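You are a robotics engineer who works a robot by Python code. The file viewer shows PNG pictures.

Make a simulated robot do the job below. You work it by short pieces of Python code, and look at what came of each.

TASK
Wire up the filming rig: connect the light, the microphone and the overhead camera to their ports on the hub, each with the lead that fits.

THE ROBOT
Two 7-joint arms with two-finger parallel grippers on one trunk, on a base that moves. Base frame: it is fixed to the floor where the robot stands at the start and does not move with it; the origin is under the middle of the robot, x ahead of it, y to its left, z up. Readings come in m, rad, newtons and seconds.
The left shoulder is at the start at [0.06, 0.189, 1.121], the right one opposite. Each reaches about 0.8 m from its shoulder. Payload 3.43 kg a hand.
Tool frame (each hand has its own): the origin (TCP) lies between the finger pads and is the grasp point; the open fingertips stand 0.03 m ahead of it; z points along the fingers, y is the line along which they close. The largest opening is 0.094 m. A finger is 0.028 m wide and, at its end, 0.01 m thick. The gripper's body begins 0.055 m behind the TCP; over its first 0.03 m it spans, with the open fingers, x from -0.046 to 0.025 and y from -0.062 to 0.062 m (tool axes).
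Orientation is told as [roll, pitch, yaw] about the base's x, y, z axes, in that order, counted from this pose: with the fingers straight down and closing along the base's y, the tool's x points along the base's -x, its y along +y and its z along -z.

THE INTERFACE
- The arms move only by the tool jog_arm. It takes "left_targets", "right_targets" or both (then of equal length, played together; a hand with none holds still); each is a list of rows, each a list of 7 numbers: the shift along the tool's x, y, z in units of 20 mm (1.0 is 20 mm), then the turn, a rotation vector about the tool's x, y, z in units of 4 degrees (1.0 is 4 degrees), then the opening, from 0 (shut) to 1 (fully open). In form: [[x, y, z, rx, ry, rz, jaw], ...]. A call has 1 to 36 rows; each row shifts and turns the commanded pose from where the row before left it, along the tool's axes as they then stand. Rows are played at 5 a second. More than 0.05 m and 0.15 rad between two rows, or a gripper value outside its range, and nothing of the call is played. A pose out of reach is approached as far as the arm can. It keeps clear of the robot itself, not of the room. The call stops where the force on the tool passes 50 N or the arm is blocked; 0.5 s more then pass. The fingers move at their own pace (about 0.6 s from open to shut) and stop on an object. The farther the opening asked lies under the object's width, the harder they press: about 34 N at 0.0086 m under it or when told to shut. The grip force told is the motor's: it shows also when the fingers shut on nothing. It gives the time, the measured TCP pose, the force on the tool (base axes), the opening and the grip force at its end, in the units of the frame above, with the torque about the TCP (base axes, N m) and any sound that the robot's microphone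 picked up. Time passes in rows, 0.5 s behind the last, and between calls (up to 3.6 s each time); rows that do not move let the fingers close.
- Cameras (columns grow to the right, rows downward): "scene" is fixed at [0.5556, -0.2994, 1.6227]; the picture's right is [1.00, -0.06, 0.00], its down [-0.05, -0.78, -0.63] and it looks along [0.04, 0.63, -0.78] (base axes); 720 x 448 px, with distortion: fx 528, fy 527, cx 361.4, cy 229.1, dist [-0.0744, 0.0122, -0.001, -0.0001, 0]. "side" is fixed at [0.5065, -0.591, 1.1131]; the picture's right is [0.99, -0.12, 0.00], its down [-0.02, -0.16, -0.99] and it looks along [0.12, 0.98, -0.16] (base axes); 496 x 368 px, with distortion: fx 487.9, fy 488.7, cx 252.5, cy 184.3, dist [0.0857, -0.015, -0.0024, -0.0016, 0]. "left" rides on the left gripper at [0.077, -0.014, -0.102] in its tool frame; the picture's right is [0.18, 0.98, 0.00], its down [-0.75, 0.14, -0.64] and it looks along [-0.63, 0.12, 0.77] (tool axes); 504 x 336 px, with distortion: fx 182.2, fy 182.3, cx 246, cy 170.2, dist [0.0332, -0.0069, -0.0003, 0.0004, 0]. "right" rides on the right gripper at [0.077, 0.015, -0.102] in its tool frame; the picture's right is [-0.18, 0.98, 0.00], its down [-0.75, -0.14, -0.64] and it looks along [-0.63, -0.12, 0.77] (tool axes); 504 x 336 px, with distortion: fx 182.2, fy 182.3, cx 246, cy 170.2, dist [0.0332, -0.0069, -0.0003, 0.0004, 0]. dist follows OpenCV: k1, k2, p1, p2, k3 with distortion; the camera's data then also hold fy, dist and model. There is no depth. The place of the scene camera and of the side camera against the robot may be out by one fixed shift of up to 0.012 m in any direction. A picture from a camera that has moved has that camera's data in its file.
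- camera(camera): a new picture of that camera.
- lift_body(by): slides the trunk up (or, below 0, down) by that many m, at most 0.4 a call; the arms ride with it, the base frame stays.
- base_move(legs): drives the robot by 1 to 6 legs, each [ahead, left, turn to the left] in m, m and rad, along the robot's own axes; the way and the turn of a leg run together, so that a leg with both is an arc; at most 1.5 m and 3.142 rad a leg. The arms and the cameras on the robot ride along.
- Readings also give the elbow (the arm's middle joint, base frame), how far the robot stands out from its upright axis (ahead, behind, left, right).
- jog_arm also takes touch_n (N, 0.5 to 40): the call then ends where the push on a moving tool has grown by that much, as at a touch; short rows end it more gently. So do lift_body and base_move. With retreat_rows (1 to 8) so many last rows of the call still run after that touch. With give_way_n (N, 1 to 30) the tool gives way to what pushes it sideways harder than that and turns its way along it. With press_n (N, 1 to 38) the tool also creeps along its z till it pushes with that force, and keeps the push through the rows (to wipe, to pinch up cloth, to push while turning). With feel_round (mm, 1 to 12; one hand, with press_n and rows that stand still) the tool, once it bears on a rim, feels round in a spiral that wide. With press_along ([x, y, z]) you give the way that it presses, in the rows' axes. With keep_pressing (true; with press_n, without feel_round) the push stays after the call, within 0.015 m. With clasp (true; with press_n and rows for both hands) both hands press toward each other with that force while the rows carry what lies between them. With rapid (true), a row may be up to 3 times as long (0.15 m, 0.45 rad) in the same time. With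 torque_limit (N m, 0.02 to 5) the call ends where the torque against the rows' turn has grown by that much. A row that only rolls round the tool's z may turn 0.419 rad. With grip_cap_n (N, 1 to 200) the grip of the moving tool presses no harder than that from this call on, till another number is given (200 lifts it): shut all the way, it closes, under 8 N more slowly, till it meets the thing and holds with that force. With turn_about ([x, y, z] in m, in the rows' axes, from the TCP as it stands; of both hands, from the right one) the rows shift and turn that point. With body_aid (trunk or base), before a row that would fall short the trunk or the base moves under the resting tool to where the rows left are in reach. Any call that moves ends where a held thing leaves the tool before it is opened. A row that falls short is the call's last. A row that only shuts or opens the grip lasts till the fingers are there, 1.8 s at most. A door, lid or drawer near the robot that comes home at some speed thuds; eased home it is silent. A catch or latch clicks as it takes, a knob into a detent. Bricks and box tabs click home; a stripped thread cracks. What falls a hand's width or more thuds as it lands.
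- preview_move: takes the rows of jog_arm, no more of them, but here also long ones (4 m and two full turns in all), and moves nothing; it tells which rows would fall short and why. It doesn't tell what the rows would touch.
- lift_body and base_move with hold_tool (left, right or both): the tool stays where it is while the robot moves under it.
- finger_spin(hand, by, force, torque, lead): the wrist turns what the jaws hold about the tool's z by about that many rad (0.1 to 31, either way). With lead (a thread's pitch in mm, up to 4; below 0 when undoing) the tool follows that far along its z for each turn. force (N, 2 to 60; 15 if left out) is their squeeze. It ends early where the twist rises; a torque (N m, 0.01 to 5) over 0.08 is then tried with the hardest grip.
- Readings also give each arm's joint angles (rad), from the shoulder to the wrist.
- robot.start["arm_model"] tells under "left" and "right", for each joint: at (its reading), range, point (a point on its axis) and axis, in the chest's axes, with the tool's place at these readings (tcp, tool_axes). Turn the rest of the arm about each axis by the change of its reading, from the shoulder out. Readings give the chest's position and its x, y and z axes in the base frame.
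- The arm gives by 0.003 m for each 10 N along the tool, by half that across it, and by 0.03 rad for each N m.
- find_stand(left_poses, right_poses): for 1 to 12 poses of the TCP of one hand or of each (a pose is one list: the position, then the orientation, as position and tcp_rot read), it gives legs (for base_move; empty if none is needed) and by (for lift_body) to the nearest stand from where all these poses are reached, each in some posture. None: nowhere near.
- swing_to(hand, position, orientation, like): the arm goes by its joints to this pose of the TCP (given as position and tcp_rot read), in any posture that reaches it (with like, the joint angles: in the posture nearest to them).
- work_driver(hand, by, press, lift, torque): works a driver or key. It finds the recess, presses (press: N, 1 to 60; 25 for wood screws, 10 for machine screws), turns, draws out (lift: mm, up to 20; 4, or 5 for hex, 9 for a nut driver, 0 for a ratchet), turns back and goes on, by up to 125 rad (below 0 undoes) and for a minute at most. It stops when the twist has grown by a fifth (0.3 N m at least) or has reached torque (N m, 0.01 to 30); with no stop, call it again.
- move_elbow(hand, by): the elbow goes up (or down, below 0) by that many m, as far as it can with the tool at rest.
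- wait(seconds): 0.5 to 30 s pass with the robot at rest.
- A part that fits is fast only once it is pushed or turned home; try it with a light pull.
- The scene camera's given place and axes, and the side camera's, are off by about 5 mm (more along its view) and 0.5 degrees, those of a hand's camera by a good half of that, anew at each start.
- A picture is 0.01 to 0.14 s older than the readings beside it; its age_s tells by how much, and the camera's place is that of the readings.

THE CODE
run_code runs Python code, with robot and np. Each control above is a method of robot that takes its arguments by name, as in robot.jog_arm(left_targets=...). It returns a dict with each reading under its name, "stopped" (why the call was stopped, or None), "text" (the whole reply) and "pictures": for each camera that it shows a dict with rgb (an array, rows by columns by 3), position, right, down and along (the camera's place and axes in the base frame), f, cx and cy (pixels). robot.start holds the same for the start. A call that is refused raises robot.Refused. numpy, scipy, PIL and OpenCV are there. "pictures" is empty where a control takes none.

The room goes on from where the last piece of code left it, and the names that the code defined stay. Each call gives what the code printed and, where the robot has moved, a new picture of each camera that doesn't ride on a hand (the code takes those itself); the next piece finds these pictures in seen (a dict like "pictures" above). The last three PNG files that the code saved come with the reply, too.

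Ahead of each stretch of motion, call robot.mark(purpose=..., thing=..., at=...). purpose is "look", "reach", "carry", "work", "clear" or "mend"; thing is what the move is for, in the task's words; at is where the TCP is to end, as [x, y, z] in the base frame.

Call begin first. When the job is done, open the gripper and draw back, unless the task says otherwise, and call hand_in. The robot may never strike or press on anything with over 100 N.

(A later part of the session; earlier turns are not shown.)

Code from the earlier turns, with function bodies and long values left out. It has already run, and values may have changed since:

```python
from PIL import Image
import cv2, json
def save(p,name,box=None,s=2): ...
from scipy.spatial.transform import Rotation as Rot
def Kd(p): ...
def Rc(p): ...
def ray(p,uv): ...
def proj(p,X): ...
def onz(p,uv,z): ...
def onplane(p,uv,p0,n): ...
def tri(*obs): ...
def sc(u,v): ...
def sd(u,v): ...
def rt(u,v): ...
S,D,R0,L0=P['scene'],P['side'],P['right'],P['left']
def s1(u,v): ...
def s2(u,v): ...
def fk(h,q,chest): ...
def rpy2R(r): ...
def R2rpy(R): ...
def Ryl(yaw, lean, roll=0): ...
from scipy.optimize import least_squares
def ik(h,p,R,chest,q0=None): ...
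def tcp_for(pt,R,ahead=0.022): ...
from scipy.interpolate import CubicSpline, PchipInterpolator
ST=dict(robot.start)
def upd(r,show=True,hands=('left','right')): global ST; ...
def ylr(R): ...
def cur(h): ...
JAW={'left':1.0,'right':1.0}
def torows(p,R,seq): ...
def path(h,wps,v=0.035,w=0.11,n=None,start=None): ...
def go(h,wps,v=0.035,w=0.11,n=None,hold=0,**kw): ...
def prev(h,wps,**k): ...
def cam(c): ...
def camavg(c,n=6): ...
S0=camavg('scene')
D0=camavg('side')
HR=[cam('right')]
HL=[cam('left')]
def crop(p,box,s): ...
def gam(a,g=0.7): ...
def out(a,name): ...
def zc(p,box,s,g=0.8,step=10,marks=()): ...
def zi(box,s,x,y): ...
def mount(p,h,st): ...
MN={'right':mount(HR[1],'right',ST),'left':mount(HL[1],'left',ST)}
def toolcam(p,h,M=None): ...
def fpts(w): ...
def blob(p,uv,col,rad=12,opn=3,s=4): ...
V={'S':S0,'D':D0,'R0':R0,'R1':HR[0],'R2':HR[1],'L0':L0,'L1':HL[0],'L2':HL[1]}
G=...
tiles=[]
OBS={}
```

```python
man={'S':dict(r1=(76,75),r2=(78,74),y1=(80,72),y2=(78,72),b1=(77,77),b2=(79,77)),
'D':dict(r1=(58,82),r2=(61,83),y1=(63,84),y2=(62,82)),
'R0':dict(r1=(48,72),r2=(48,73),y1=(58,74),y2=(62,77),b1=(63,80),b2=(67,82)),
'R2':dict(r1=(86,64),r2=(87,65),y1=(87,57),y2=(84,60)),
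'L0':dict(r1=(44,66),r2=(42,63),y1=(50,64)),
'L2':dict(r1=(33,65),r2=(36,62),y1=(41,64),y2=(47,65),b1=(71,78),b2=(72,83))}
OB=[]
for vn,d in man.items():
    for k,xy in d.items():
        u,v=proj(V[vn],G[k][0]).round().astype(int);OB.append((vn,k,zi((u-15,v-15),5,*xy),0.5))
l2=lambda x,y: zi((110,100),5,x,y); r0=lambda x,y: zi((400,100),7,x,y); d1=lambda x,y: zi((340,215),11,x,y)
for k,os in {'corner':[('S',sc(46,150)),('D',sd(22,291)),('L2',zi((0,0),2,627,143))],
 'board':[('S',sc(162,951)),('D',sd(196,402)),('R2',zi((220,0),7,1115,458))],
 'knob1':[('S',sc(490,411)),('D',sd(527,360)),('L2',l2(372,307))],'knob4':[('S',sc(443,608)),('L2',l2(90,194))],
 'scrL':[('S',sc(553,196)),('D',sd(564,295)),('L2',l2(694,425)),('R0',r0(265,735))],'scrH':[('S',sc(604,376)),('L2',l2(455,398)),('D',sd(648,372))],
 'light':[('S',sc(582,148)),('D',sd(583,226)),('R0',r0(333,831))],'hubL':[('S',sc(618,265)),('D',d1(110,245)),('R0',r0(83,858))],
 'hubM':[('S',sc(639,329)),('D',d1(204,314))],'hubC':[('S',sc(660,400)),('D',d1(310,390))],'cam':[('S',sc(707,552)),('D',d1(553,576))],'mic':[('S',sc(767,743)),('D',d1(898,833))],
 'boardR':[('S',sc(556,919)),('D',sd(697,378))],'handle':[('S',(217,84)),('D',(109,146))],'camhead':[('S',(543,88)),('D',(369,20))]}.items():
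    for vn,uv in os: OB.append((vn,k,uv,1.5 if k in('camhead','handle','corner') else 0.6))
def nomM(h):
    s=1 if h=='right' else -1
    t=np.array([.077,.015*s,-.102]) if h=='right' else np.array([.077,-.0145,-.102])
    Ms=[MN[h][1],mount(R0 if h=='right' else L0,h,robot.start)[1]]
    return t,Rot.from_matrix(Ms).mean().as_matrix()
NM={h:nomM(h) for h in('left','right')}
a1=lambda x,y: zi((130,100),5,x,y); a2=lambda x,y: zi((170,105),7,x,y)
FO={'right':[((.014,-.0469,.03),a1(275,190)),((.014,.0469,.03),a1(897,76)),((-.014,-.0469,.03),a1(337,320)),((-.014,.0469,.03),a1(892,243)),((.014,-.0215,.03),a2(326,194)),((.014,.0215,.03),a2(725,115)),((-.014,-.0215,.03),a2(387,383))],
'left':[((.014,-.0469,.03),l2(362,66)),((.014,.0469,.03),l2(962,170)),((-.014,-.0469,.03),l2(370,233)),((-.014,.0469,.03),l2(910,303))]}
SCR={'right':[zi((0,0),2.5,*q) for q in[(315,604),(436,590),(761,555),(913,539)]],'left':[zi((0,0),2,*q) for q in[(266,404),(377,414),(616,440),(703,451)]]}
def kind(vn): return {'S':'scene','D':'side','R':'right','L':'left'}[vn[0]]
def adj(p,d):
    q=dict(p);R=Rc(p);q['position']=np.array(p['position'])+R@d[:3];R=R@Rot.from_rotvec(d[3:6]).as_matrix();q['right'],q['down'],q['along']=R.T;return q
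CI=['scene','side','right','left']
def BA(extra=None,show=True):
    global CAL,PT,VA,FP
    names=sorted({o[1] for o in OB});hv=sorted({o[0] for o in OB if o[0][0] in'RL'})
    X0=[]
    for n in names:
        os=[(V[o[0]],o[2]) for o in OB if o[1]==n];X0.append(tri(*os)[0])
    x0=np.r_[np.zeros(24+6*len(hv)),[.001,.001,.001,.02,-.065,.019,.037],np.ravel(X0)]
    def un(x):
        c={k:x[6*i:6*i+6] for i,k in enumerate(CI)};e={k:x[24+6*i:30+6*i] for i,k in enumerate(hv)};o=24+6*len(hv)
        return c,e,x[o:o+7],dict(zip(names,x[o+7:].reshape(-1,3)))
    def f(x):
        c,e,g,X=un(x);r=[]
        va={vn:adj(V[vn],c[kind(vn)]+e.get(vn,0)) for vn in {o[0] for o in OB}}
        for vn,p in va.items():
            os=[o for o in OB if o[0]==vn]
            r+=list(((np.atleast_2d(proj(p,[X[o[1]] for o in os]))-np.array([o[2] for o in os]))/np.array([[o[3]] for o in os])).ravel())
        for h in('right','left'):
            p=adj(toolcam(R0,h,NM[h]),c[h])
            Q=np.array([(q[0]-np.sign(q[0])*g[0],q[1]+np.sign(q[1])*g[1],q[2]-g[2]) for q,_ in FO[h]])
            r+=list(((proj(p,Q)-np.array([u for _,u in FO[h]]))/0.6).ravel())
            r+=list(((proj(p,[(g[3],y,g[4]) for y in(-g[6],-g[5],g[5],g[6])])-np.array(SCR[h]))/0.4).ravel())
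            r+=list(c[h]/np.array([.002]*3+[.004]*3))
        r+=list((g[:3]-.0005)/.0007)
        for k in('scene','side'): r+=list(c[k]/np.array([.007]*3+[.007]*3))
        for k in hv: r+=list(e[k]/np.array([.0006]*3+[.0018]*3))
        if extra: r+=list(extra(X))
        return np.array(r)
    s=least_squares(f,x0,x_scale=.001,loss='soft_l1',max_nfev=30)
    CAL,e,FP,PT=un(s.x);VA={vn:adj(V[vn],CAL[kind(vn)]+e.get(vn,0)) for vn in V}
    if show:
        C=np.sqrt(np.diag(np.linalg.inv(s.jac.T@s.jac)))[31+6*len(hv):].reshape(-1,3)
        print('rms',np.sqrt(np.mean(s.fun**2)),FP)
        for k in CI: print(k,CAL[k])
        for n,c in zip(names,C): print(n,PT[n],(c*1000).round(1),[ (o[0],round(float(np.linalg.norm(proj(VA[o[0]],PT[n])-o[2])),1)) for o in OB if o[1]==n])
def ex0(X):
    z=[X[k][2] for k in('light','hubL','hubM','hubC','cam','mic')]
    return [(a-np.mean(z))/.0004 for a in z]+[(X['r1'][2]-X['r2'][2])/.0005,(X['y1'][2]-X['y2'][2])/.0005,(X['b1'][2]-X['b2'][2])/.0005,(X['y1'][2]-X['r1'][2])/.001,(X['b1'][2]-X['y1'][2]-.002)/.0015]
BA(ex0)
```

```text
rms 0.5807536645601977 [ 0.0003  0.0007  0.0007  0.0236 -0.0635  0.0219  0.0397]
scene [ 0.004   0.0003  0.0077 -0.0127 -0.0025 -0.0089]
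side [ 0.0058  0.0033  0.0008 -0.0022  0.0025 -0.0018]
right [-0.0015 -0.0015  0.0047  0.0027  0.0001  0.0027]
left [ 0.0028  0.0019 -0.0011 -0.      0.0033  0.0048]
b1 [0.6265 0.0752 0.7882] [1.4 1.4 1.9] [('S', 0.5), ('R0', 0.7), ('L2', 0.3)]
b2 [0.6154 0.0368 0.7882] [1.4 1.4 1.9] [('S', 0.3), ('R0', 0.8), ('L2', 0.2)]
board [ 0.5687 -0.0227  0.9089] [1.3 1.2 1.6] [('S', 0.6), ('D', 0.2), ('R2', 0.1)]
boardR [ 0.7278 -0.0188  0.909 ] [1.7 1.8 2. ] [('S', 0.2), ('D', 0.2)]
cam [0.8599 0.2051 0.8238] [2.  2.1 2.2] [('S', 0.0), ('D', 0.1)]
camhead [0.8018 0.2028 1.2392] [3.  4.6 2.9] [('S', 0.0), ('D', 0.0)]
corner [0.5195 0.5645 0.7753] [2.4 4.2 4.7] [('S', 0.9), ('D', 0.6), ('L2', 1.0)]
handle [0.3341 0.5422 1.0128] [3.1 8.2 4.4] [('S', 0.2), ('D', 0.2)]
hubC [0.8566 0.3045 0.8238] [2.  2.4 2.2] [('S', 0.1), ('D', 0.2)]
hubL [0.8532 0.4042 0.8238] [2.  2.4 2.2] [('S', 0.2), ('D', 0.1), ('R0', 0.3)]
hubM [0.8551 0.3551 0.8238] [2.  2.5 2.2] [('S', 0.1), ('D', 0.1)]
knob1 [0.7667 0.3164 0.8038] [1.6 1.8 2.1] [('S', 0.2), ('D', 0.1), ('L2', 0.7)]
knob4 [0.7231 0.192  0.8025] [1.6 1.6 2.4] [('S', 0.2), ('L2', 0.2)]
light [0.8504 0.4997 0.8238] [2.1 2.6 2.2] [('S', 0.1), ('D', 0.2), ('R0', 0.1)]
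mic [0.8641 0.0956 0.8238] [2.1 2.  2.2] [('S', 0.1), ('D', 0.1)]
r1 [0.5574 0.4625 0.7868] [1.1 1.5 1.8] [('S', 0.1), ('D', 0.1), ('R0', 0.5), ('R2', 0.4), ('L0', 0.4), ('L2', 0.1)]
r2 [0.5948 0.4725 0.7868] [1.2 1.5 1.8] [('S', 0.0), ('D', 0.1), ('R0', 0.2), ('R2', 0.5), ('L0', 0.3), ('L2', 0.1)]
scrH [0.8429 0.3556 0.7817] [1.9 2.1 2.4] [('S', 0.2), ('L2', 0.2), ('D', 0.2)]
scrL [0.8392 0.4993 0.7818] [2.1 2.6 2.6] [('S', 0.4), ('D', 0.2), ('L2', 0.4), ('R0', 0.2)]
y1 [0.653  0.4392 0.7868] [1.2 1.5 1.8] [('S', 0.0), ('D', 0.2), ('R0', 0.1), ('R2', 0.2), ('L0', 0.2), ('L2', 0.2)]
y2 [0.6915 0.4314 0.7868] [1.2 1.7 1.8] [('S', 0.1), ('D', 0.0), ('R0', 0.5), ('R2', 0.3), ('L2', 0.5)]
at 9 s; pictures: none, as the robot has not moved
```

```python
def T(tip,a,j,ahead=0.03):
    R=Ryl(*a);return (np.array(tip,float)-R[:,2]*ahead,a,j)
def tip(h,ahead=0.03):
    p,R=cur(h);return p+R[:,2]*ahead
STV={}
def snap(h,name,n=6):
    p=camavg(h,n);V[name]=p;STV[name]=dict(ST);VA[name]=adj(p,CAL[h]);return VA[name]
w=T((0.631,0.088,0.822),(162.5,20),0.45)
robot.mark(purpose='reach',thing='blue lead, first plug',at=list(w[0]))
go('right',[w],v=0.03)
p=snap('right','R3');print(tip('right'))
out(zc(p,(0,0,504,336),2.5,step=50),'a.png')
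out(zc(p,(200,40,350,150),8,marks=proj(p,[PT['b1'],PT['b2']])),'b.png')
```

```text
t 10.9 stopped None
right [0.6431 0.0881 0.8483] ylr [162.29  20.4    0.38] F [0.1, -0.2, -0.4] T [-0.01, 0.0, -0.03] open 0.043 0.1 q [-0.187, 0.749, 0.358, 1.66, 0.253, 0.709, -2.864]
right joints allow a turn about the tool's z of: [5.76, 0.0] | robot x, y, heading: [0.2602, 0.1773, -0.001] | chest position: [0.2597, 0.1817, 1.1236]
[0.6331 0.0911 0.8202]
at 11 s; pictures: scene, side, a.png, b.png
```

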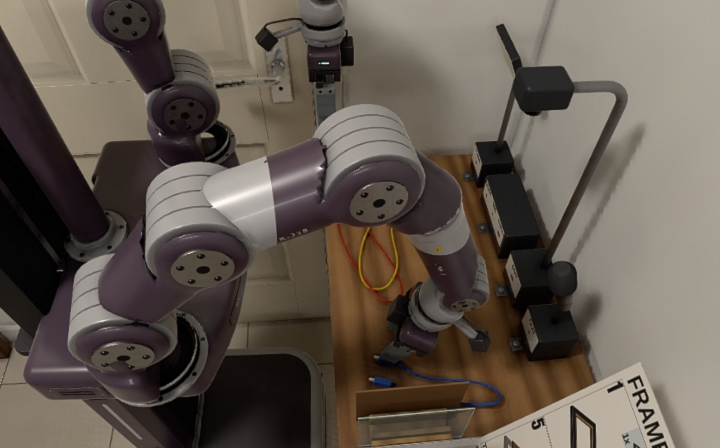

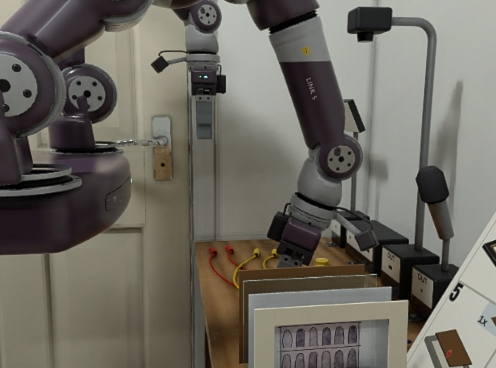

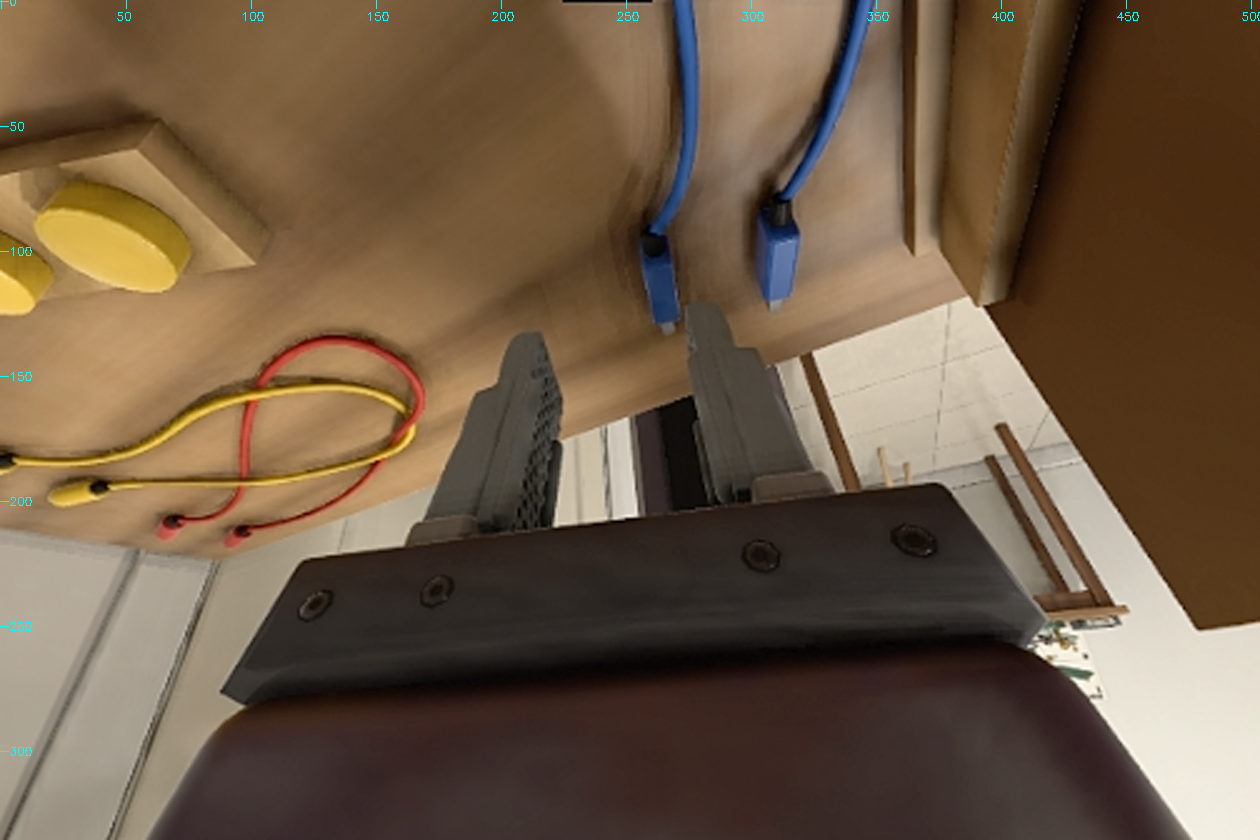

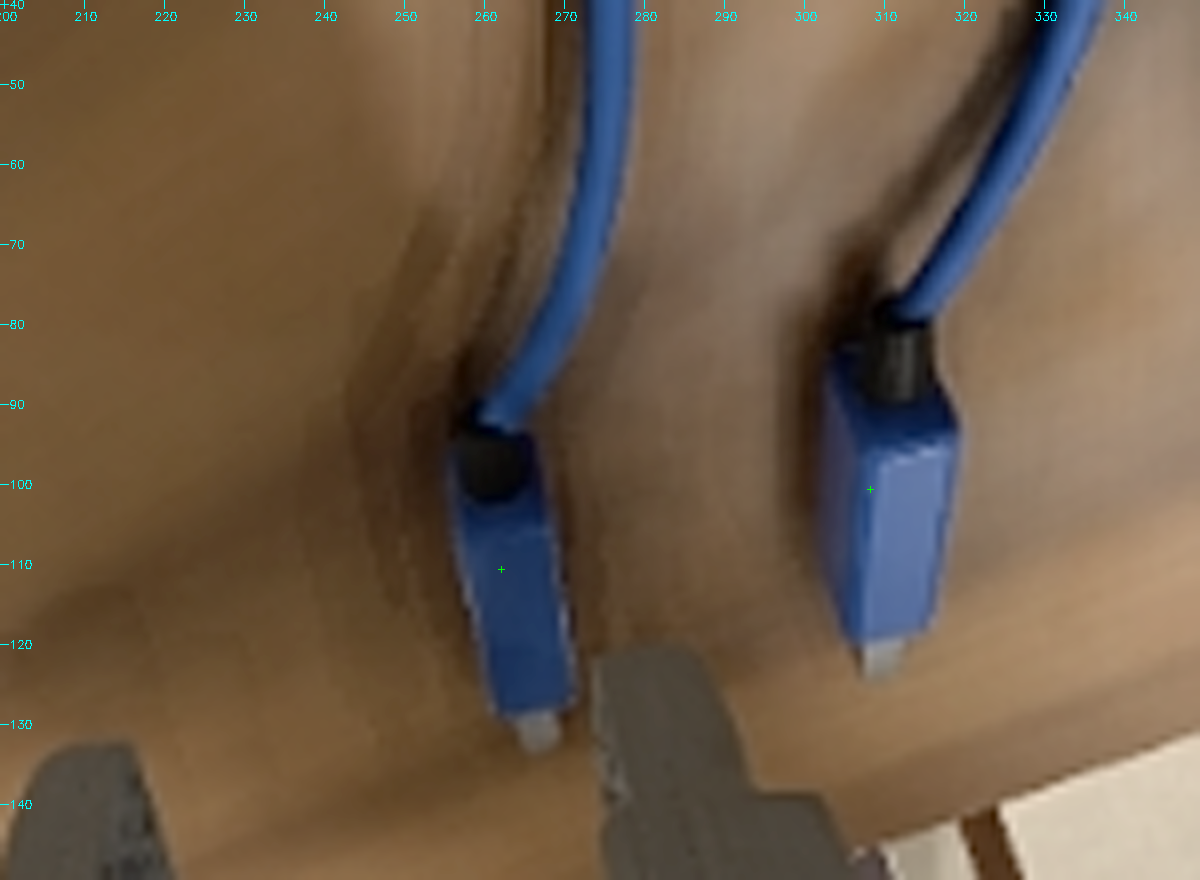

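```python
z3=lambda x,y: zi((200,40),8,x,y); z2=lambda x,y: zi((220,0),7,x,y); zs=lambda x,y: zi((360,345),18,x,y); zf=lambda x,y: zi((0,0),2.5,x,y)
new={'b1fl':[('R3',z3(496,719)),('R2',z2(162,207)),('S',zs(368,168))],'b1fr':[('R3',z3(577,707)),('R2',z2(212,192)),('S',zs(345,255))],
'b1rl':[('R3',z3(467,535)),('S',zs(650,225))],'b1rr':[('R3',z3(550,522)),('S',zs(632,315))],'b1tip':[('R3',z3(541,751)),('R2',z2(196,253)),('S',zs(243,210))],
'b2fl':[('R3',z3(862,641)),('R2',z2(388,120)),('S',zs(275,563))],'b2fr':[('R3',z3(933,632)),('R2',z2(441,107)),('S',zs(255,655))],
'b2rl':[('R3',z3(870,447)),('S',zs(570,625))],'b2rr':[('R3',z3(959,430)),('S',zs(550,720))],'b2tip':[('R3',z3(881,678)),('R2',z2(414,178)),('S',zs(148,607))],
'y1':[('R3',zf(78,492))],'r1':[('R3',zf(237,537))],'r2':[('R3',zf(168,528))],'knob4':[('R3',zf(113,247))],'board':[('R3',zf(1199,629))]}
for k,os in new.items():
    for vn,uv in os: OB.append((vn,k,uv,1.5 if k=='knob4' else 0.5))
def ex1(X):
    z=[X[a+b][2] for a in('b1','b2') for b in('fl','fr','rl','rr')]
    return ex0(X)+[(a-np.mean(z))/.0004 for a in z]
BA(ex1)
for a in('b1','b2'):
    f=(PT[a+'fl']+PT[a+'fr'])/2;r_=(PT[a+'rl']+PT[a+'rr'])/2;d=f-r_
    print(a,(f+r_)/2,np.linalg.norm(d),np.degrees(np.arctan2(d[1],d[0])),np.linalg.norm(PT[a+'fl']-PT[a+'fr']),np.linalg.norm(PT[a+'rl']-PT[a+'rr']),PT[a+'tip']-f)
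print('b2 bottom',tri((VA['R3'],z3(833,348)),(dict(VA['R3'],position=PT['b2rl'],right=[1,0,0],down=[0,-1,0],along=[0,0,-1]),(246,170.2))))
def toolfrom(p,h):
    t,R=NM[h];Rt=Rc(p)@R.T;return np.array(p['position'])-Rt@t,Rt
print(toolfrom(V['R3'],'right')[0],ylr(toolfrom(V['R3'],'right')[1]),cur('right')[0])
```

```text
rms 0.56017102064663 [ 0.0003  0.0007  0.0006  0.0235 -0.0633  0.0219  0.0397]
scene [ 0.0041 -0.0009  0.0073 -0.0141 -0.0024 -0.0093]
side [ 0.0058  0.0015  0.0003 -0.0039  0.0028 -0.0014]
right [-0.0015 -0.0016  0.0049  0.0025 -0.0002  0.0027]
left [ 0.0028  0.0018 -0.0009 -0.0002  0.0031  0.0046]
b1 [0.6268 0.075  0.788 ] [1.2 1.1 1.6] [('S', 0.5), ('R0', 0.6), ('L2', 0.3)]
b1fl [0.614  0.0828 0.7971] [1.  0.8 1.3] [('R3', 0.2), ('R2', 0.3), ('S', 0.3)]
b1fr [0.6111 0.074  0.7972] [1.  0.8 1.3] [('R3', 0.1), ('R2', 0.2), ('S', 0.3)]
b1rl [0.6403 0.0748 0.7971] [1.  0.9 1.3] [('R3', 0.2), ('S', 0.4)]
b1rr [0.6375 0.0668 0.7971] [1.  0.8 1.3] [('R3', 0.0), ('S', 0.1)]
b1tip [0.6029 0.0813 0.7939] [1.1 0.8 1.5] [('R3', 0.2), ('R2', 0.3), ('S', 0.5)]
b2 [0.6157 0.0366 0.7881] [1.1 1.1 1.6] [('S', 0.2), ('R0', 0.8), ('L2', 0.2)]
b2fl [0.6036 0.0432 0.7971] [1.  0.9 1.3] [('R3', 0.6), ('R2', 0.4), ('S', 0.8)]
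b2fr [0.6008 0.0354 0.7972] [1.  0.8 1.3] [('R3', 0.1), ('R2', 0.2), ('S', 0.2)]
b2rl [0.6294 0.0369 0.7971] [1.  0.8 1.3] [('R3', 0.0), ('S', 0.1)]
b2rr [0.6268 0.0289 0.7971] [1.  0.8 1.3] [('R3', 0.1), ('S', 0.4)]
b2tip [0.5918 0.0422 0.7933] [1.1 0.9 1.5] [('R3', 0.3), ('R2', 0.5), ('S', 0.2)]
board [ 0.5687 -0.0227  0.9097] [1.1 0.9 1.1] [('S', 0.9), ('D', 0.2), ('R2', 0.2), ('R3', 0.2)]
boardR [ 0.728  -0.0191  0.9096] [1.5 1.6 1.8] [('S', 0.2), ('D', 0.2)]
cam [0.8603 0.2051 0.8237] [1.7 1.9 1.9] [('S', 0.0), ('D', 0.0)]
camhead [0.802  0.203  1.2396] [2.9 4.5 2.7] [('S', 0.1), ('D', 0.1)]
corner [0.5196 0.5643 0.7749] [2.4 4.1 4.6] [('S', 0.9), ('D', 0.6), ('L2', 1.0)]
handle [0.3343 0.5416 1.0129] [3.1 8.2 4.3] [('S', 0.2), ('D', 0.2)]
hubC [0.8569 0.3044 0.8238] [1.7 2.2 1.9] [('S', 0.1), ('D', 0.2)]
hubL [0.8534 0.404  0.8237] [1.8 2.3 1.9] [('S', 0.2), ('D', 0.2), ('R0', 0.3)]
hubM [0.8555 0.355  0.8237] [1.7 2.4 1.9] [('S', 0.1), ('D', 0.1)]
knob1 [0.767  0.3162 0.8037] [1.4 1.6 1.8] [('S', 0.2), ('D', 0.1), ('L2', 0.7)]
knob4 [0.7233 0.1919 0.8029] [1.  1.3 1.6] [('S', 0.2), ('L2', 0.3), ('R3', 0.3)]
light [0.8506 0.4993 0.8237] [1.9 2.5 1.9] [('S', 0.2), ('D', 0.3), ('R0', 0.1)]
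mic [0.8646 0.0957 0.8237] [1.8 1.7 1.9] [('S', 0.1), ('D', 0.1)]
r1 [0.5576 0.4622 0.7867] [1.  1.3 1.4] [('S', 0.1), ('D', 0.1), ('R0', 0.5), ('R2', 0.4), ('L0', 0.4), ('L2', 0.1), ('R3', 0.1)]
r2 [0.5952 0.4724 0.7866] [1.  1.3 1.4] [('S', 0.1), ('D', 0.1), ('R0', 0.3), ('R2', 0.4), ('L0', 0.3), ('L2', 0.2), ('R3', 0.5)]
scrH [0.8432 0.3555 0.7815] [1.7 1.9 2.1] [('S', 0.2), ('L2', 0.2), ('D', 0.2)]
scrL [0.8396 0.4992 0.7815] [1.9 2.5 2.3] [('S', 0.4), ('D', 0.2), ('L2', 0.4), ('R0', 0.2)]
y1 [0.6532 0.4389 0.7865] [1.  1.4 1.4] [('S', 0.0), ('D', 0.2), ('R0', 0.2), ('R2', 0.2), ('L0', 0.2), ('L2', 0.2), ('R3', 0.2)]
y2 [0.6917 0.4311 0.7866] [1.1 1.5 1.4] [('S', 0.1), ('D', 0.1), ('R0', 0.5), ('R2', 0.4), ('L2', 0.6)]
b1 [0.6257 0.0746 0.7971] 0.027418459657941697 163.87258685521905 0.009282433543058766 0.00846226570597588 [-0.0097  0.0029 -0.0032]
b2 [0.6152 0.0361 0.7971] 0.026639954205963705 166.086874602784 0.008247641226345463 0.008405399957475478 [-0.0104  0.0029 -0.0039]
b2 bottom (array([0.6294, 0.0369, 0.7818]), [0.1, 0.1])
[0.6429 0.0867 0.8498] [162.3408  20.3471   0.3622] [0.6431 0.0881 0.8483]
at 11 s; pictures: none, as the robot has not moved
```

```python
def calM(h):
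    p=adj(toolcam(R0,h,NM[h]),CAL[h]);return np.array(p['position']),Rc(p)
def setfrom(h,vn):
    t,R=calM(h);p=VA[vn];Rt=Rc(p)@R.T
    ST[h+'_position']=np.array(p['position'])-Rt@t;ST[h+'_tcp_rot']=R2rpy(Rt)
def hd(y): return np.array([np.cos(np.radians(y)),np.sin(np.radians(y)),0]),np.array([np.sin(np.radians(y)),-np.cos(np.radians(y)),0]) # ahead, right
def seqrows(h,wps):
    p,R=cur(h);return torows(p,R,[(w[0],Ryl(*w[1]),w[2]) for w in wps])
ZT=0.781
setfrom('right','R3');print(cur('right')[0])
a,u=hd(164);c=np.array([.6257,.0746,ZT]);Z=np.array([0,0,1.])
W=lambda s,h,f=9,j=.32:T(c+u*s/1000+a*f/1000+Z*(h+4.8)/1000,(164,20),j)
wps=[W(13,32,0),W(9,26,5),W(7.5,19,8),W(7.5,13,9),W(8,10.8),W(10.5,11.7),W(13,13),W(16,14.3),W(19,14.6),W(22,14.5),W(24.5,13.8),W(26,13)]
robot.mark(purpose='work',thing='blue lead, tip the first plug flat',at=list(wps[-1][0]))
upd(robot.jog_arm(right_targets=seqrows('right',wps)),hands=('right',));JAW['right']=.32
p=snap('right','R4');print(tip('right'),wps[-1][0])
out(zc(p,(190,60,350,190),8),'b.png')
```

```text
[0.643  0.0871 0.8497]
t 13.7 stopped None
right [0.6332 0.0971 0.8263] ylr [164.09  20.    -0.16] F [-0.7, -0.2, -0.5] T [0.02, -0.02, -0.02] open 0.03 0.0 q [-0.222, 0.785, 0.389, 1.648, 0.279, 0.646, -2.89]
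right joints allow a turn about the tool's z of: [5.934, 0.0] | robot x, y, heading: [0.2602, 0.1774, -0.001] | chest position: [0.2597, 0.1817, 1.1236]
[0.6234 0.1    0.7981] [0.6341 0.0992 0.827 ]
at 14 s; pictures: scene, side, b.png
```

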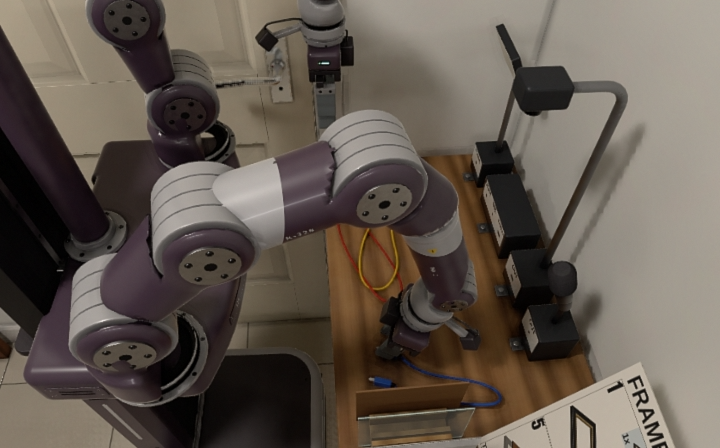

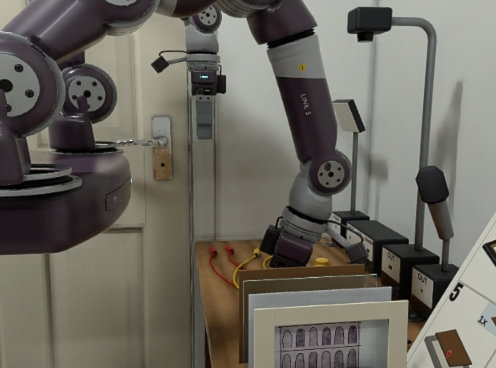

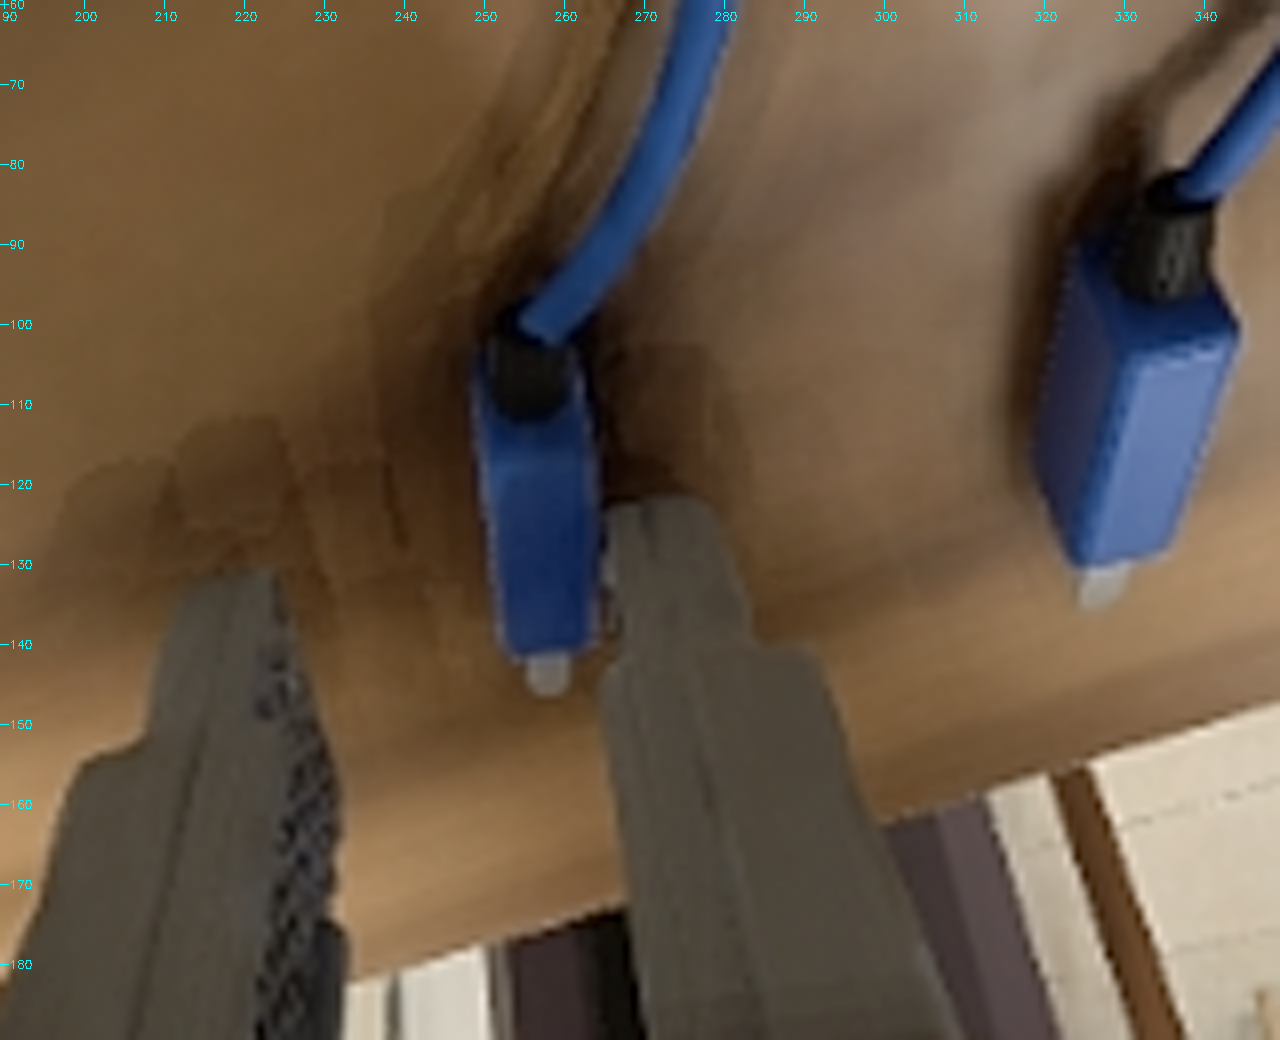

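```python
z4=lambda x,y: zi((190,60),8,x,y)
p=VA['R4'];setfrom('right','R4');print(cur('right')[0])
for nm,qs in [('b1',[(505,661),(596,652),(480,458),(594,443)]),('b2',[(1075,567),(1168,555),(1122,357),(1240,335)])]:
    X=np.array([onz(p,z4(*q),.797) for q in qs]);d=X[:2].mean(0)-X[2:].mean(0)
    print(nm,X.mean(0),X[:2].mean(0),np.linalg.norm(d),np.degrees(np.arctan2(d[1],d[0])),np.linalg.norm(X[0]-X[1]),np.linalg.norm(X[2]-X[3]))
CH=np.array(ST['chest position'])
for H,psi,rr_ in [((.70,.22,.93),0,40),((.70,.22,.93),-15,40),((.70,.25,.93),0,35),((.72,.22,.92),0,45),((.72,.22,.92),15,45),((.68,.28,.92),0,40)]:
    H=np.array(H);a,u=hd(psi)
    RR=Ryl(psi,0,rr_);RL=Ryl(psi,20,rr_-90)
    qR=ik('right',H+a*.005-RR[:,2]*.025,RR,CH,[-.2,.75,.36,1.66,-.9,.7,.8])
    qL=ik('left',H-a*.025-RL[:,2]*.028,RL,CH,[0,.6,.4,1.7,-.9,.7,.8])
    print(H,psi,rr_,RR[:,2],RL[:,2]);print('  R',qR[0].round(2),np.round(qR[1:],1));print('  L',qL[0].round(2),np.round(qL[1:],1))
```

```text
[0.635  0.0996 0.8262]
b1 [0.6328 0.0902 0.797 ] [0.6198 0.0949 0.797 ] 0.02768989624152692 159.83524147135554 0.009301264045542507 0.009783776653281357
b2 [0.6173 0.0383 0.797 ] [0.6047 0.0414 0.797 ] 0.025879252642369694 166.0644019096801 0.008678199557971252 0.009079877863709012
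[0.7  0.22 0.93] 0 40 [ 0.      0.6428 -0.766 ] [ 0.342  -0.7198 -0.604 ]
  R [-0.2   0.29  0.89  1.32  1.06  0.8  -0.63] [0. 0.]
  L [ 0.06  0.46  0.46  2.13 -1.26 -0.89  1.41] [0. 0.]
[0.7  0.22 0.93] -15 40 [ 0.1664  0.6209 -0.766 ] [ 0.1441 -0.7838 -0.604 ]
  R [-0.24 -0.01  1.29  1.18  1.16  0.66 -0.45] [0. 0.]
  L [ 0.12  0.17  1.03  1.54  1.33  0.96 -1.35] [0. 0.]
[0.7  0.25 0.93] 0 35 [ 0.      0.5736 -0.8192] [ 0.342  -0.7698 -0.539 ]
  R [-0.32  0.32  0.83  1.31  0.97  0.72 -0.45] [0. 0.]
  L [ 0.21  0.53  0.44  2.11 -1.41 -0.99  1.41] [0. 0.]
[0.72 0.22 0.92] 0 45 [ 0.      0.7071 -0.7071] [ 0.342  -0.6645 -0.6645]
  R [-0.16  0.42  0.86  1.25  1.14  0.87 -0.73] [0. 0.]
  L [ 0.02  0.48  0.42  2.08 -1.25 -0.78  1.44] [0. 0.]
[0.72 0.22 0.92] 15 45 [-0.183   0.683  -0.7071] [ 0.5023 -0.5533 -0.6645]
  R [-0.16  1.02 -0.21  1.76  1.01  0.96 -0.87] [1.4 1.1]
  L [-0.1   0.32  0.62  2.1  -0.8  -0.77  1.34] [0. 0.]
[0.68 0.28 0.92] 0 40 [ 0.      0.6428 -0.766 ] [ 0.342  -0.7198 -0.604 ]
  R [-0.37  0.24  1.06  1.19  1.12  0.73 -0.54] [0. 0.]
  L [ 0.3   0.5   0.43  2.18 -1.45 -0.92  1.33] [0. 0.]
at 14 s; pictures: none, as the robot has not moved
```

```python
a,u=hd(160.5);f0=np.array([.6198,.0949,ZT])
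wps=[T(f0+a*.000+u*.003+Z*.013,(161.5,10),.32),T(f0+a*.003+Z*.0035,(160.5,0),.32)]
robot.mark(purpose='reach',thing='blue lead, first plug',at=list(wps[-1][0]))
rows=path('right',wps,v=.01,w=.09)+[[0,0,0,0,0,0,0.]]
upd(robot.jog_arm(right_targets=rows),hands=('right',));JAW['right']=0.
p=snap('right','R5');print(tip('right'),wps[-1][0])
out(zc(p,(190,60,350,190),8),'b.png')
```

```text
t 16.0 stopped None
right [0.6142 0.0956 0.8152] ylr [160.26  -0.29  -0.17] F [0.2, 0.2, 0.1] T [-0.03, -0.02, 0.01] open 0.0087 33.6 q [-0.335, 0.641, 0.492, 1.923, 0.009, 0.08, -2.471]
right joints allow a turn about the tool's z of: [6.283, -0.524] | robot x, y, heading: [0.2602, 0.1774, -0.001] | chest position: [0.2595, 0.1818, 1.1236]
[0.6144 0.0956 0.7852] [0.617  0.0959 0.8145]
at 16 s; pictures: scene, side, b.png
```

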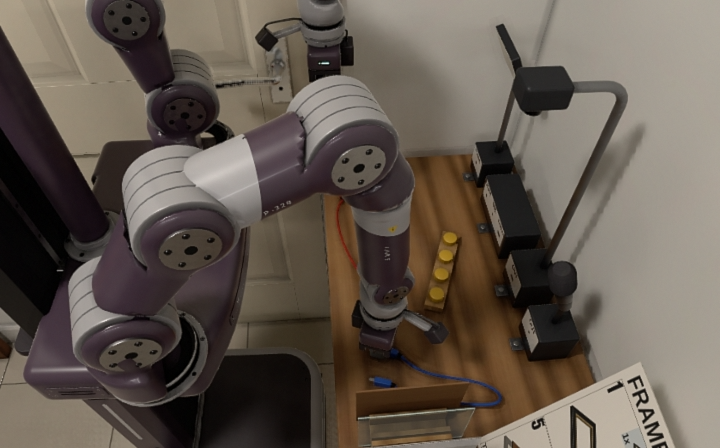

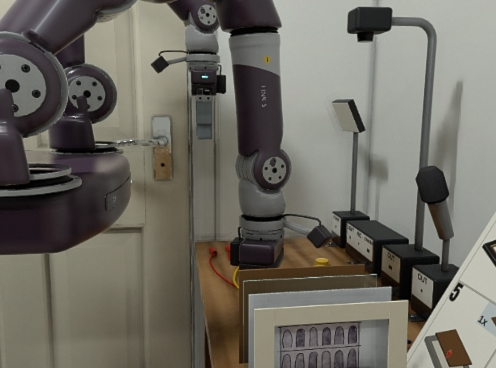

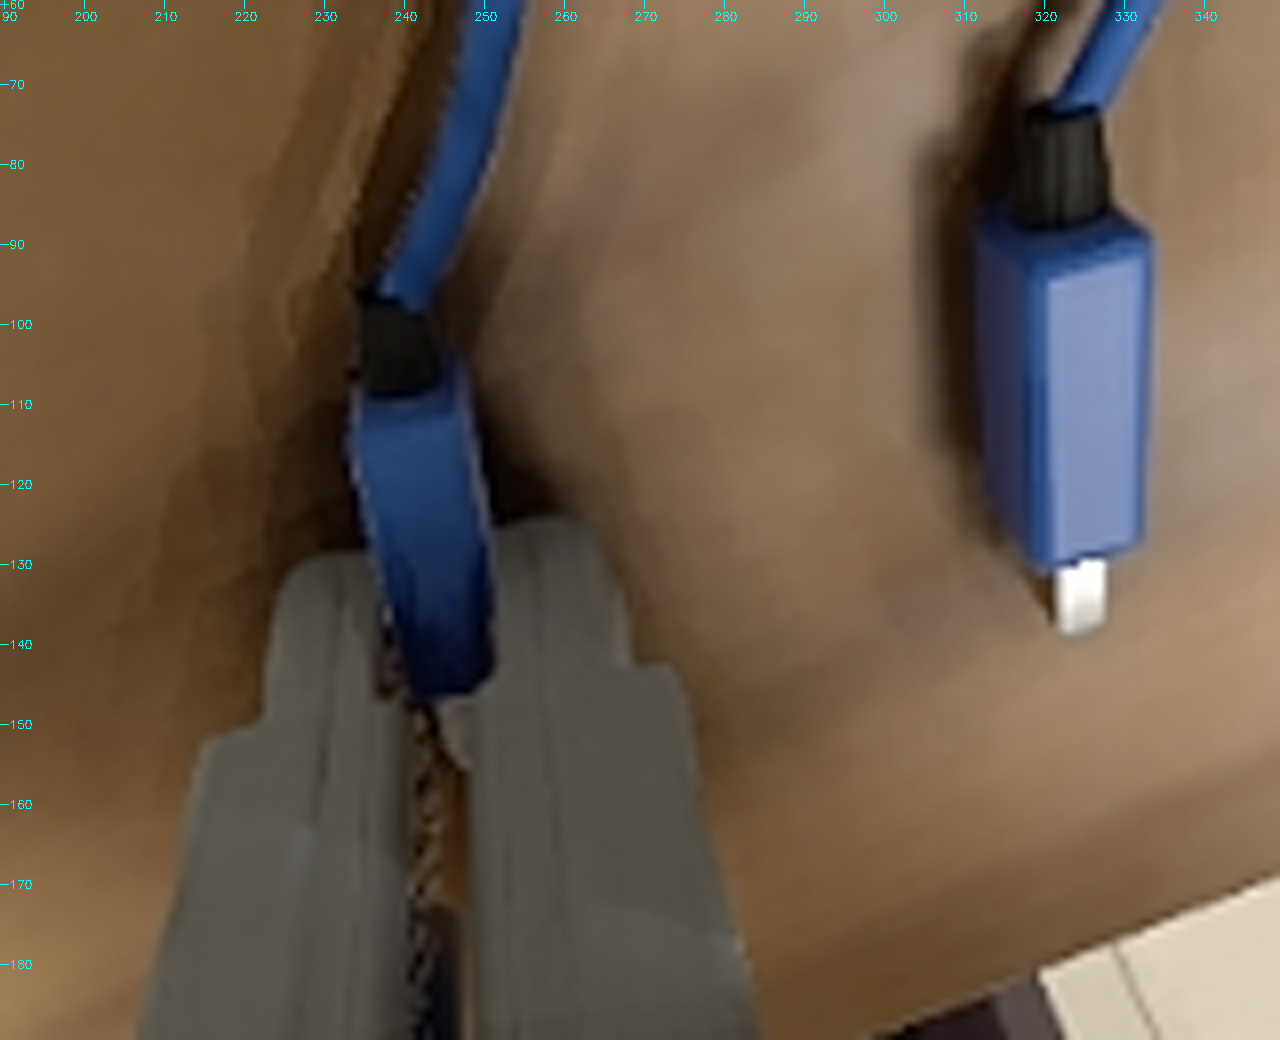

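```python
def tc(h,vn): return toolcam(V[vn],h,calM(h))
q=tc('right','R5')
X=np.array([onz(q,z4(*w),.0175) for w in [(350,428),(470,410),(408,702),(494,689)]]);print(X)
def path2(h,wps,n=None,v=.035,w=.11):
    """wps: (pos,R,jaw) with a rotation spline"""
    p0,R0_=cur(h)
    Ps=np.array([np.r_[p0,JAW[h]]]+[np.r_[p,j] for p,_,j in wps]);Rs=Rot.from_matrix([R0_]+[R for _,R,_ in wps])
    d=np.maximum(np.maximum(np.linalg.norm(np.diff(Ps[:,:3],axis=0),axis=1)/v,(Rs[:-1].inv()*Rs[1:]).magnitude()/w),.5);s=np.r_[0,np.cumsum(d)]
    Q=Rs.as_quat()
    for i in range(1,len(Q)):
        if Q[i]@Q[i-1]<0:Q[i]*=-1
    f=PchipInterpolator(s,np.c_[Ps,Q])
    if n is None:n=int(np.ceil(s[-1]))+3
    while True:
        sp=np.minimum(1,np.minimum(np.arange(1,n+1),np.arange(n,0,-1))/3.);uu=np.cumsum(sp)/sp.sum()*s[-1]
        rows=torows(p0,R0_,[(y[:3],Rot.from_quat(y[4:]).as_matrix(),y[3]) for y in f(uu)]);A=np.array(rows)
        if np.linalg.norm(A[:,:3],axis=1).max()<2.45 and np.linalg.norm(A[:,3:6],axis=1).max()<2.12: return rows
        n+=1
Rx=lambda d: Rot.from_euler('x',d,degrees=True).as_matrix()
def TR(pt,R,j,off=(0,0,.03)): return (np.array(pt,float)-R@np.array(off),R,j)
H=np.array([.725,.27,.945]);psi=0;ro=46
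offR=(.003,0,.0255)
wr=[TR((.625,.105,.85),Ryl(148,0),0,offR),TR((.66,.16,.92),Rx(15)@Ryl(95,0),0,offR),TR((.70,.23,.945),Rx(33)@Ryl(40,0),0,offR),TR(H,Ryl(psi,0,ro),0,offR)]
RL=Ryl(psi,20,ro-90)
def leftgrasp(H,Rp,corner=.013,deep=.0035):
    # Rp: left tool axes; returns TCP so that the pads' front corner is 'corner' behind the plug's front face
    a=-(Rp[:,0]*np.cos(np.radians(20))-Rp[:,2]*np.sin(np.radians(20)));dn=Rp[:,2]*np.cos(np.radians(20))+Rp[:,0]*np.sin(np.radians(20))
    return H-a*corner+dn*deep-Rp@np.array([-.014,0,.03])
pLg=leftgrasp(H,RL);pLpre=pLg-RL[:,2]*.035
print(pLg,pLpre,wr[-1][0])
rr=path2('right',wr,w=.125)
rl=path2('left',[(pLpre,RL,.38)],n=len(rr))
print(len(rr),len(rl),robot.preview_move(left_targets=rl,right_targets=rr)['text'])
rl2=path2('left',[(pLpre-RL[:,2]*.02,RL,.38),(pLg,RL,.38)],n=len(rr))
print(robot.preview_move(left_targets=rl2,right_targets=rr)['text'])
```

```text
[[ 0.0303 -0.0037  0.0175]
 [ 0.0299  0.0061  0.0175]
 [ 0.0038 -0.0045  0.0175]
 [ 0.0037  0.0035  0.0175]]
[0.6886 0.2838 0.9593] [0.6766 0.3067 0.983 ] [0.728  0.2517 0.9627]
27 27 every row is in reach
every row is in reach
at 16 s; pictures: scene, side
```

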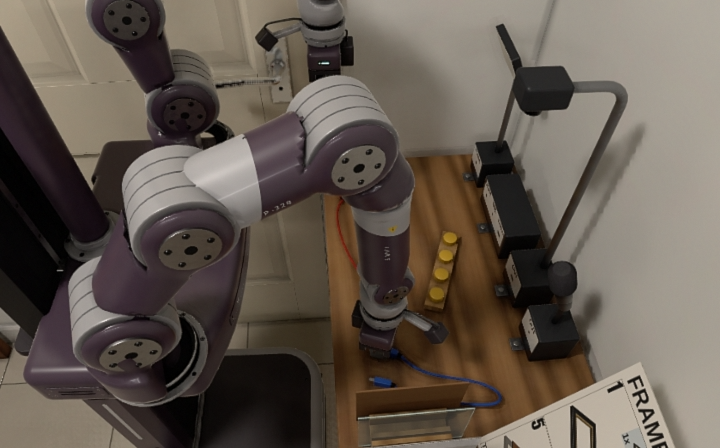

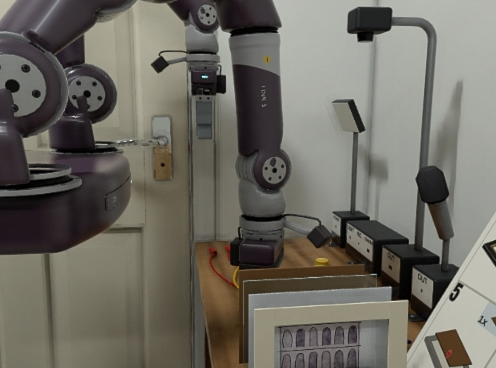

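```python
robot.mark(purpose='carry',thing='blue lead, first plug to the left hand',at=list(wr[-1][0]))
upd(robot.jog_arm(left_targets=rl,right_targets=rr));JAW['left']=.38
pr=snap('right','R6');pl=snap('left','L3')
out(np.vstack([zc(pr,(0,0,504,260),2.4,step=50),zc(pl,(0,0,504,260),2.4,step=50)]),'a.png')
```

```text
t 22.1 stopped None
left [0.6759 0.3065 0.982 ] ylr [ -0.36  20.32 -43.88] F [-0.1, 0.4, 1.1] T [0.02, -0.02, -0.01] open 0.0358 0.1 q [0.244, 0.175, 0.663, 1.96, 1.482, 0.801, -1.445]
right [0.73   0.2506 0.9635] ylr [ 0.28 -0.08 45.78] F [0.2, -0.1, -0.5] T [-0.03, -0.03, 0.01] open 0.0087 33.5 q [-0.265, 0.658, 0.316, 1.593, 1.26, 0.815, -0.766]
left joints allow a turn about the tool's z of: [1.92, -4.538] | right joints allow a turn about the tool's z of: [3.665, -2.269] | robot x, y, heading: [0.2602, 0.1774, -0.001] | chest position: [0.2614, 0.1806, 1.1275]
at 22 s; pictures: scene, side, a.png
```

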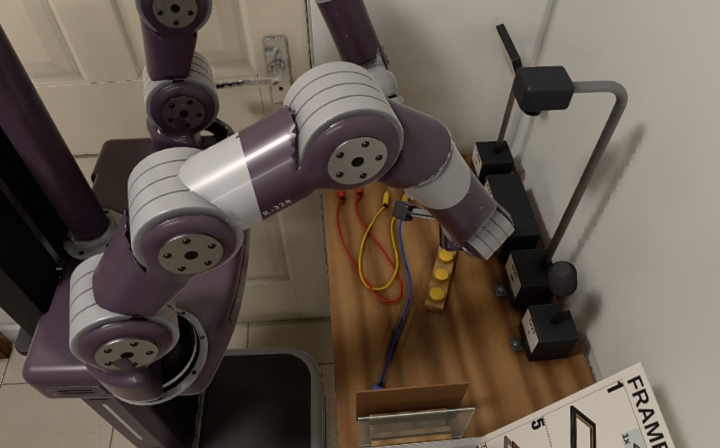

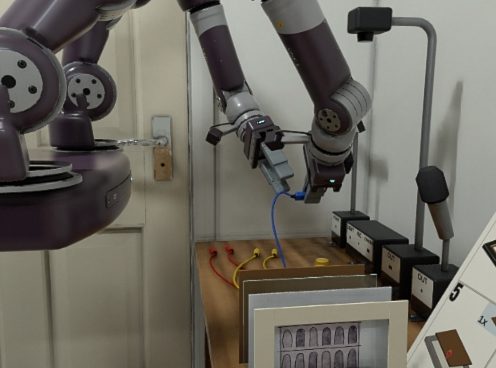

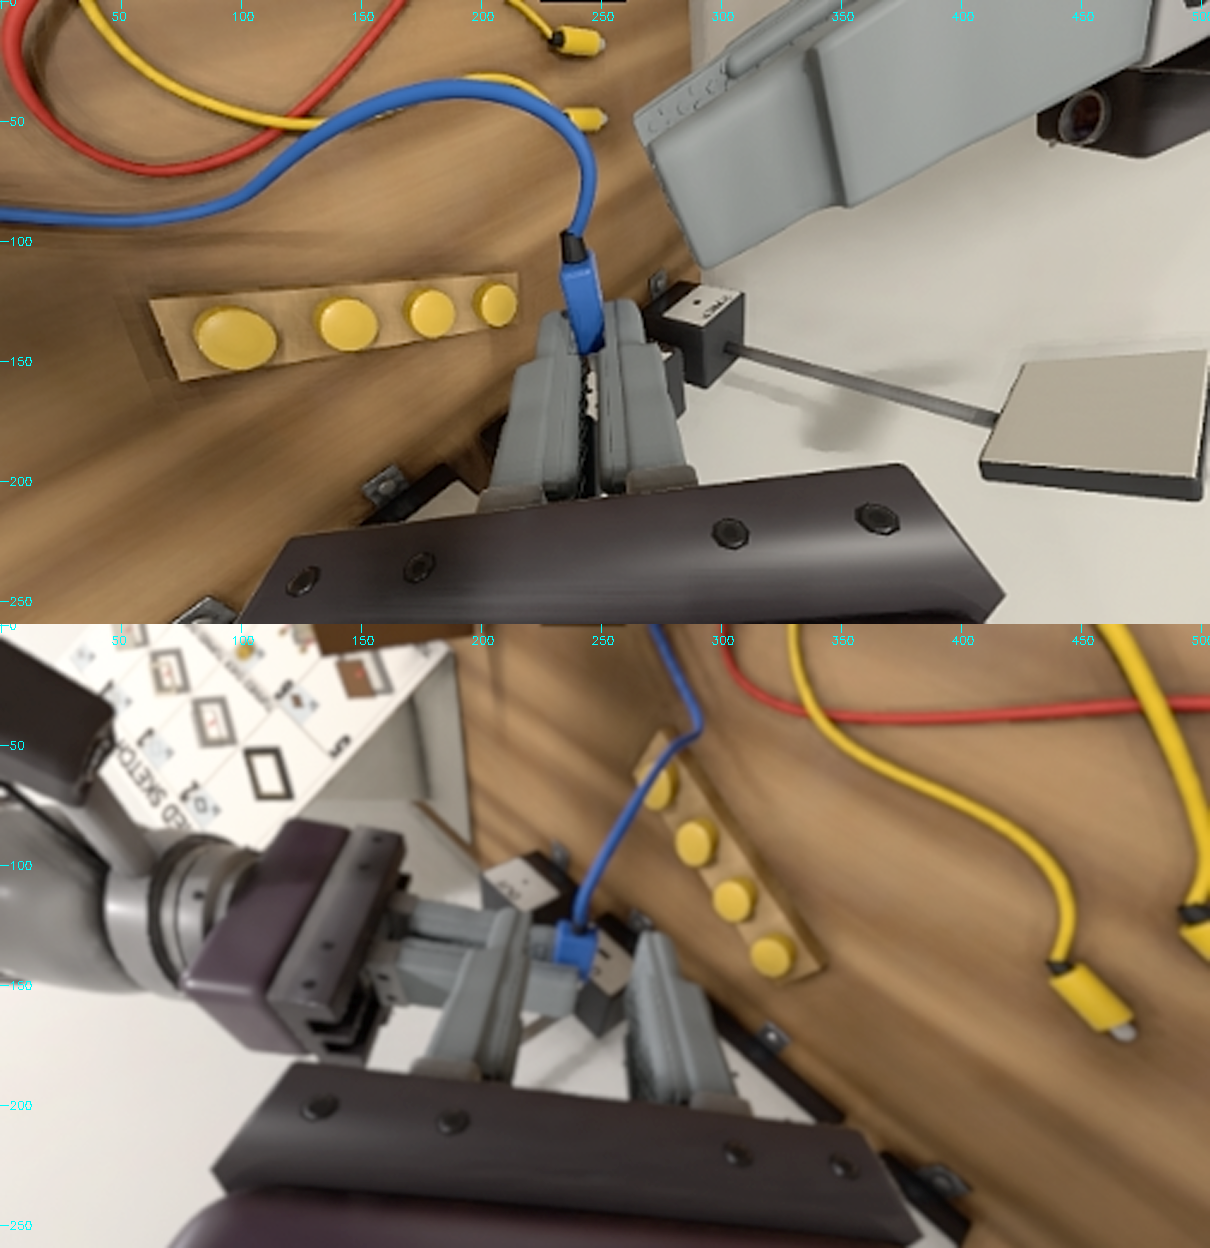

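```python
setfrom('right','R6');setfrom('left','L3')
pR,RR=cur('right');pL,RLc=cur('left');print(pR,ylr(RR),pL,ylr(RLc))
boxR=np.array([[x,y,z] for x in(.0032,.0307) for y in(-.0045,.0045) for z in(.0175,.0335)])
rf=np.array([[x,y,.03] for x in(-.014,.014) for y in(-.0145,.0145,-.0045,.0045)])
lf=np.array([[x,y,.03] for x in(-.014,.014) for y in(-.0179,-.0279,.0179)])
mk=np.r_[boxR,rf]@RR.T+pR
out(np.hstack([zc(pl,(200,105,290,185),8,marks=proj(pl,mk)),zc(pr,(230,40,310,120),8,marks=proj(pr,lf@RLc.T+pL))]),'a.png')
S=adj(camavg('scene'),CAL['scene']);out(zc(S,(340,300,480,420),8),'b.png')
```

```text
[0.7305 0.2518 0.9623] [ 0.2592 -0.1572 45.9128] [0.6764 0.3079 0.983 ] [ -0.3319  20.419  -43.8499]
at 22 s; pictures: a.png, b.png
```

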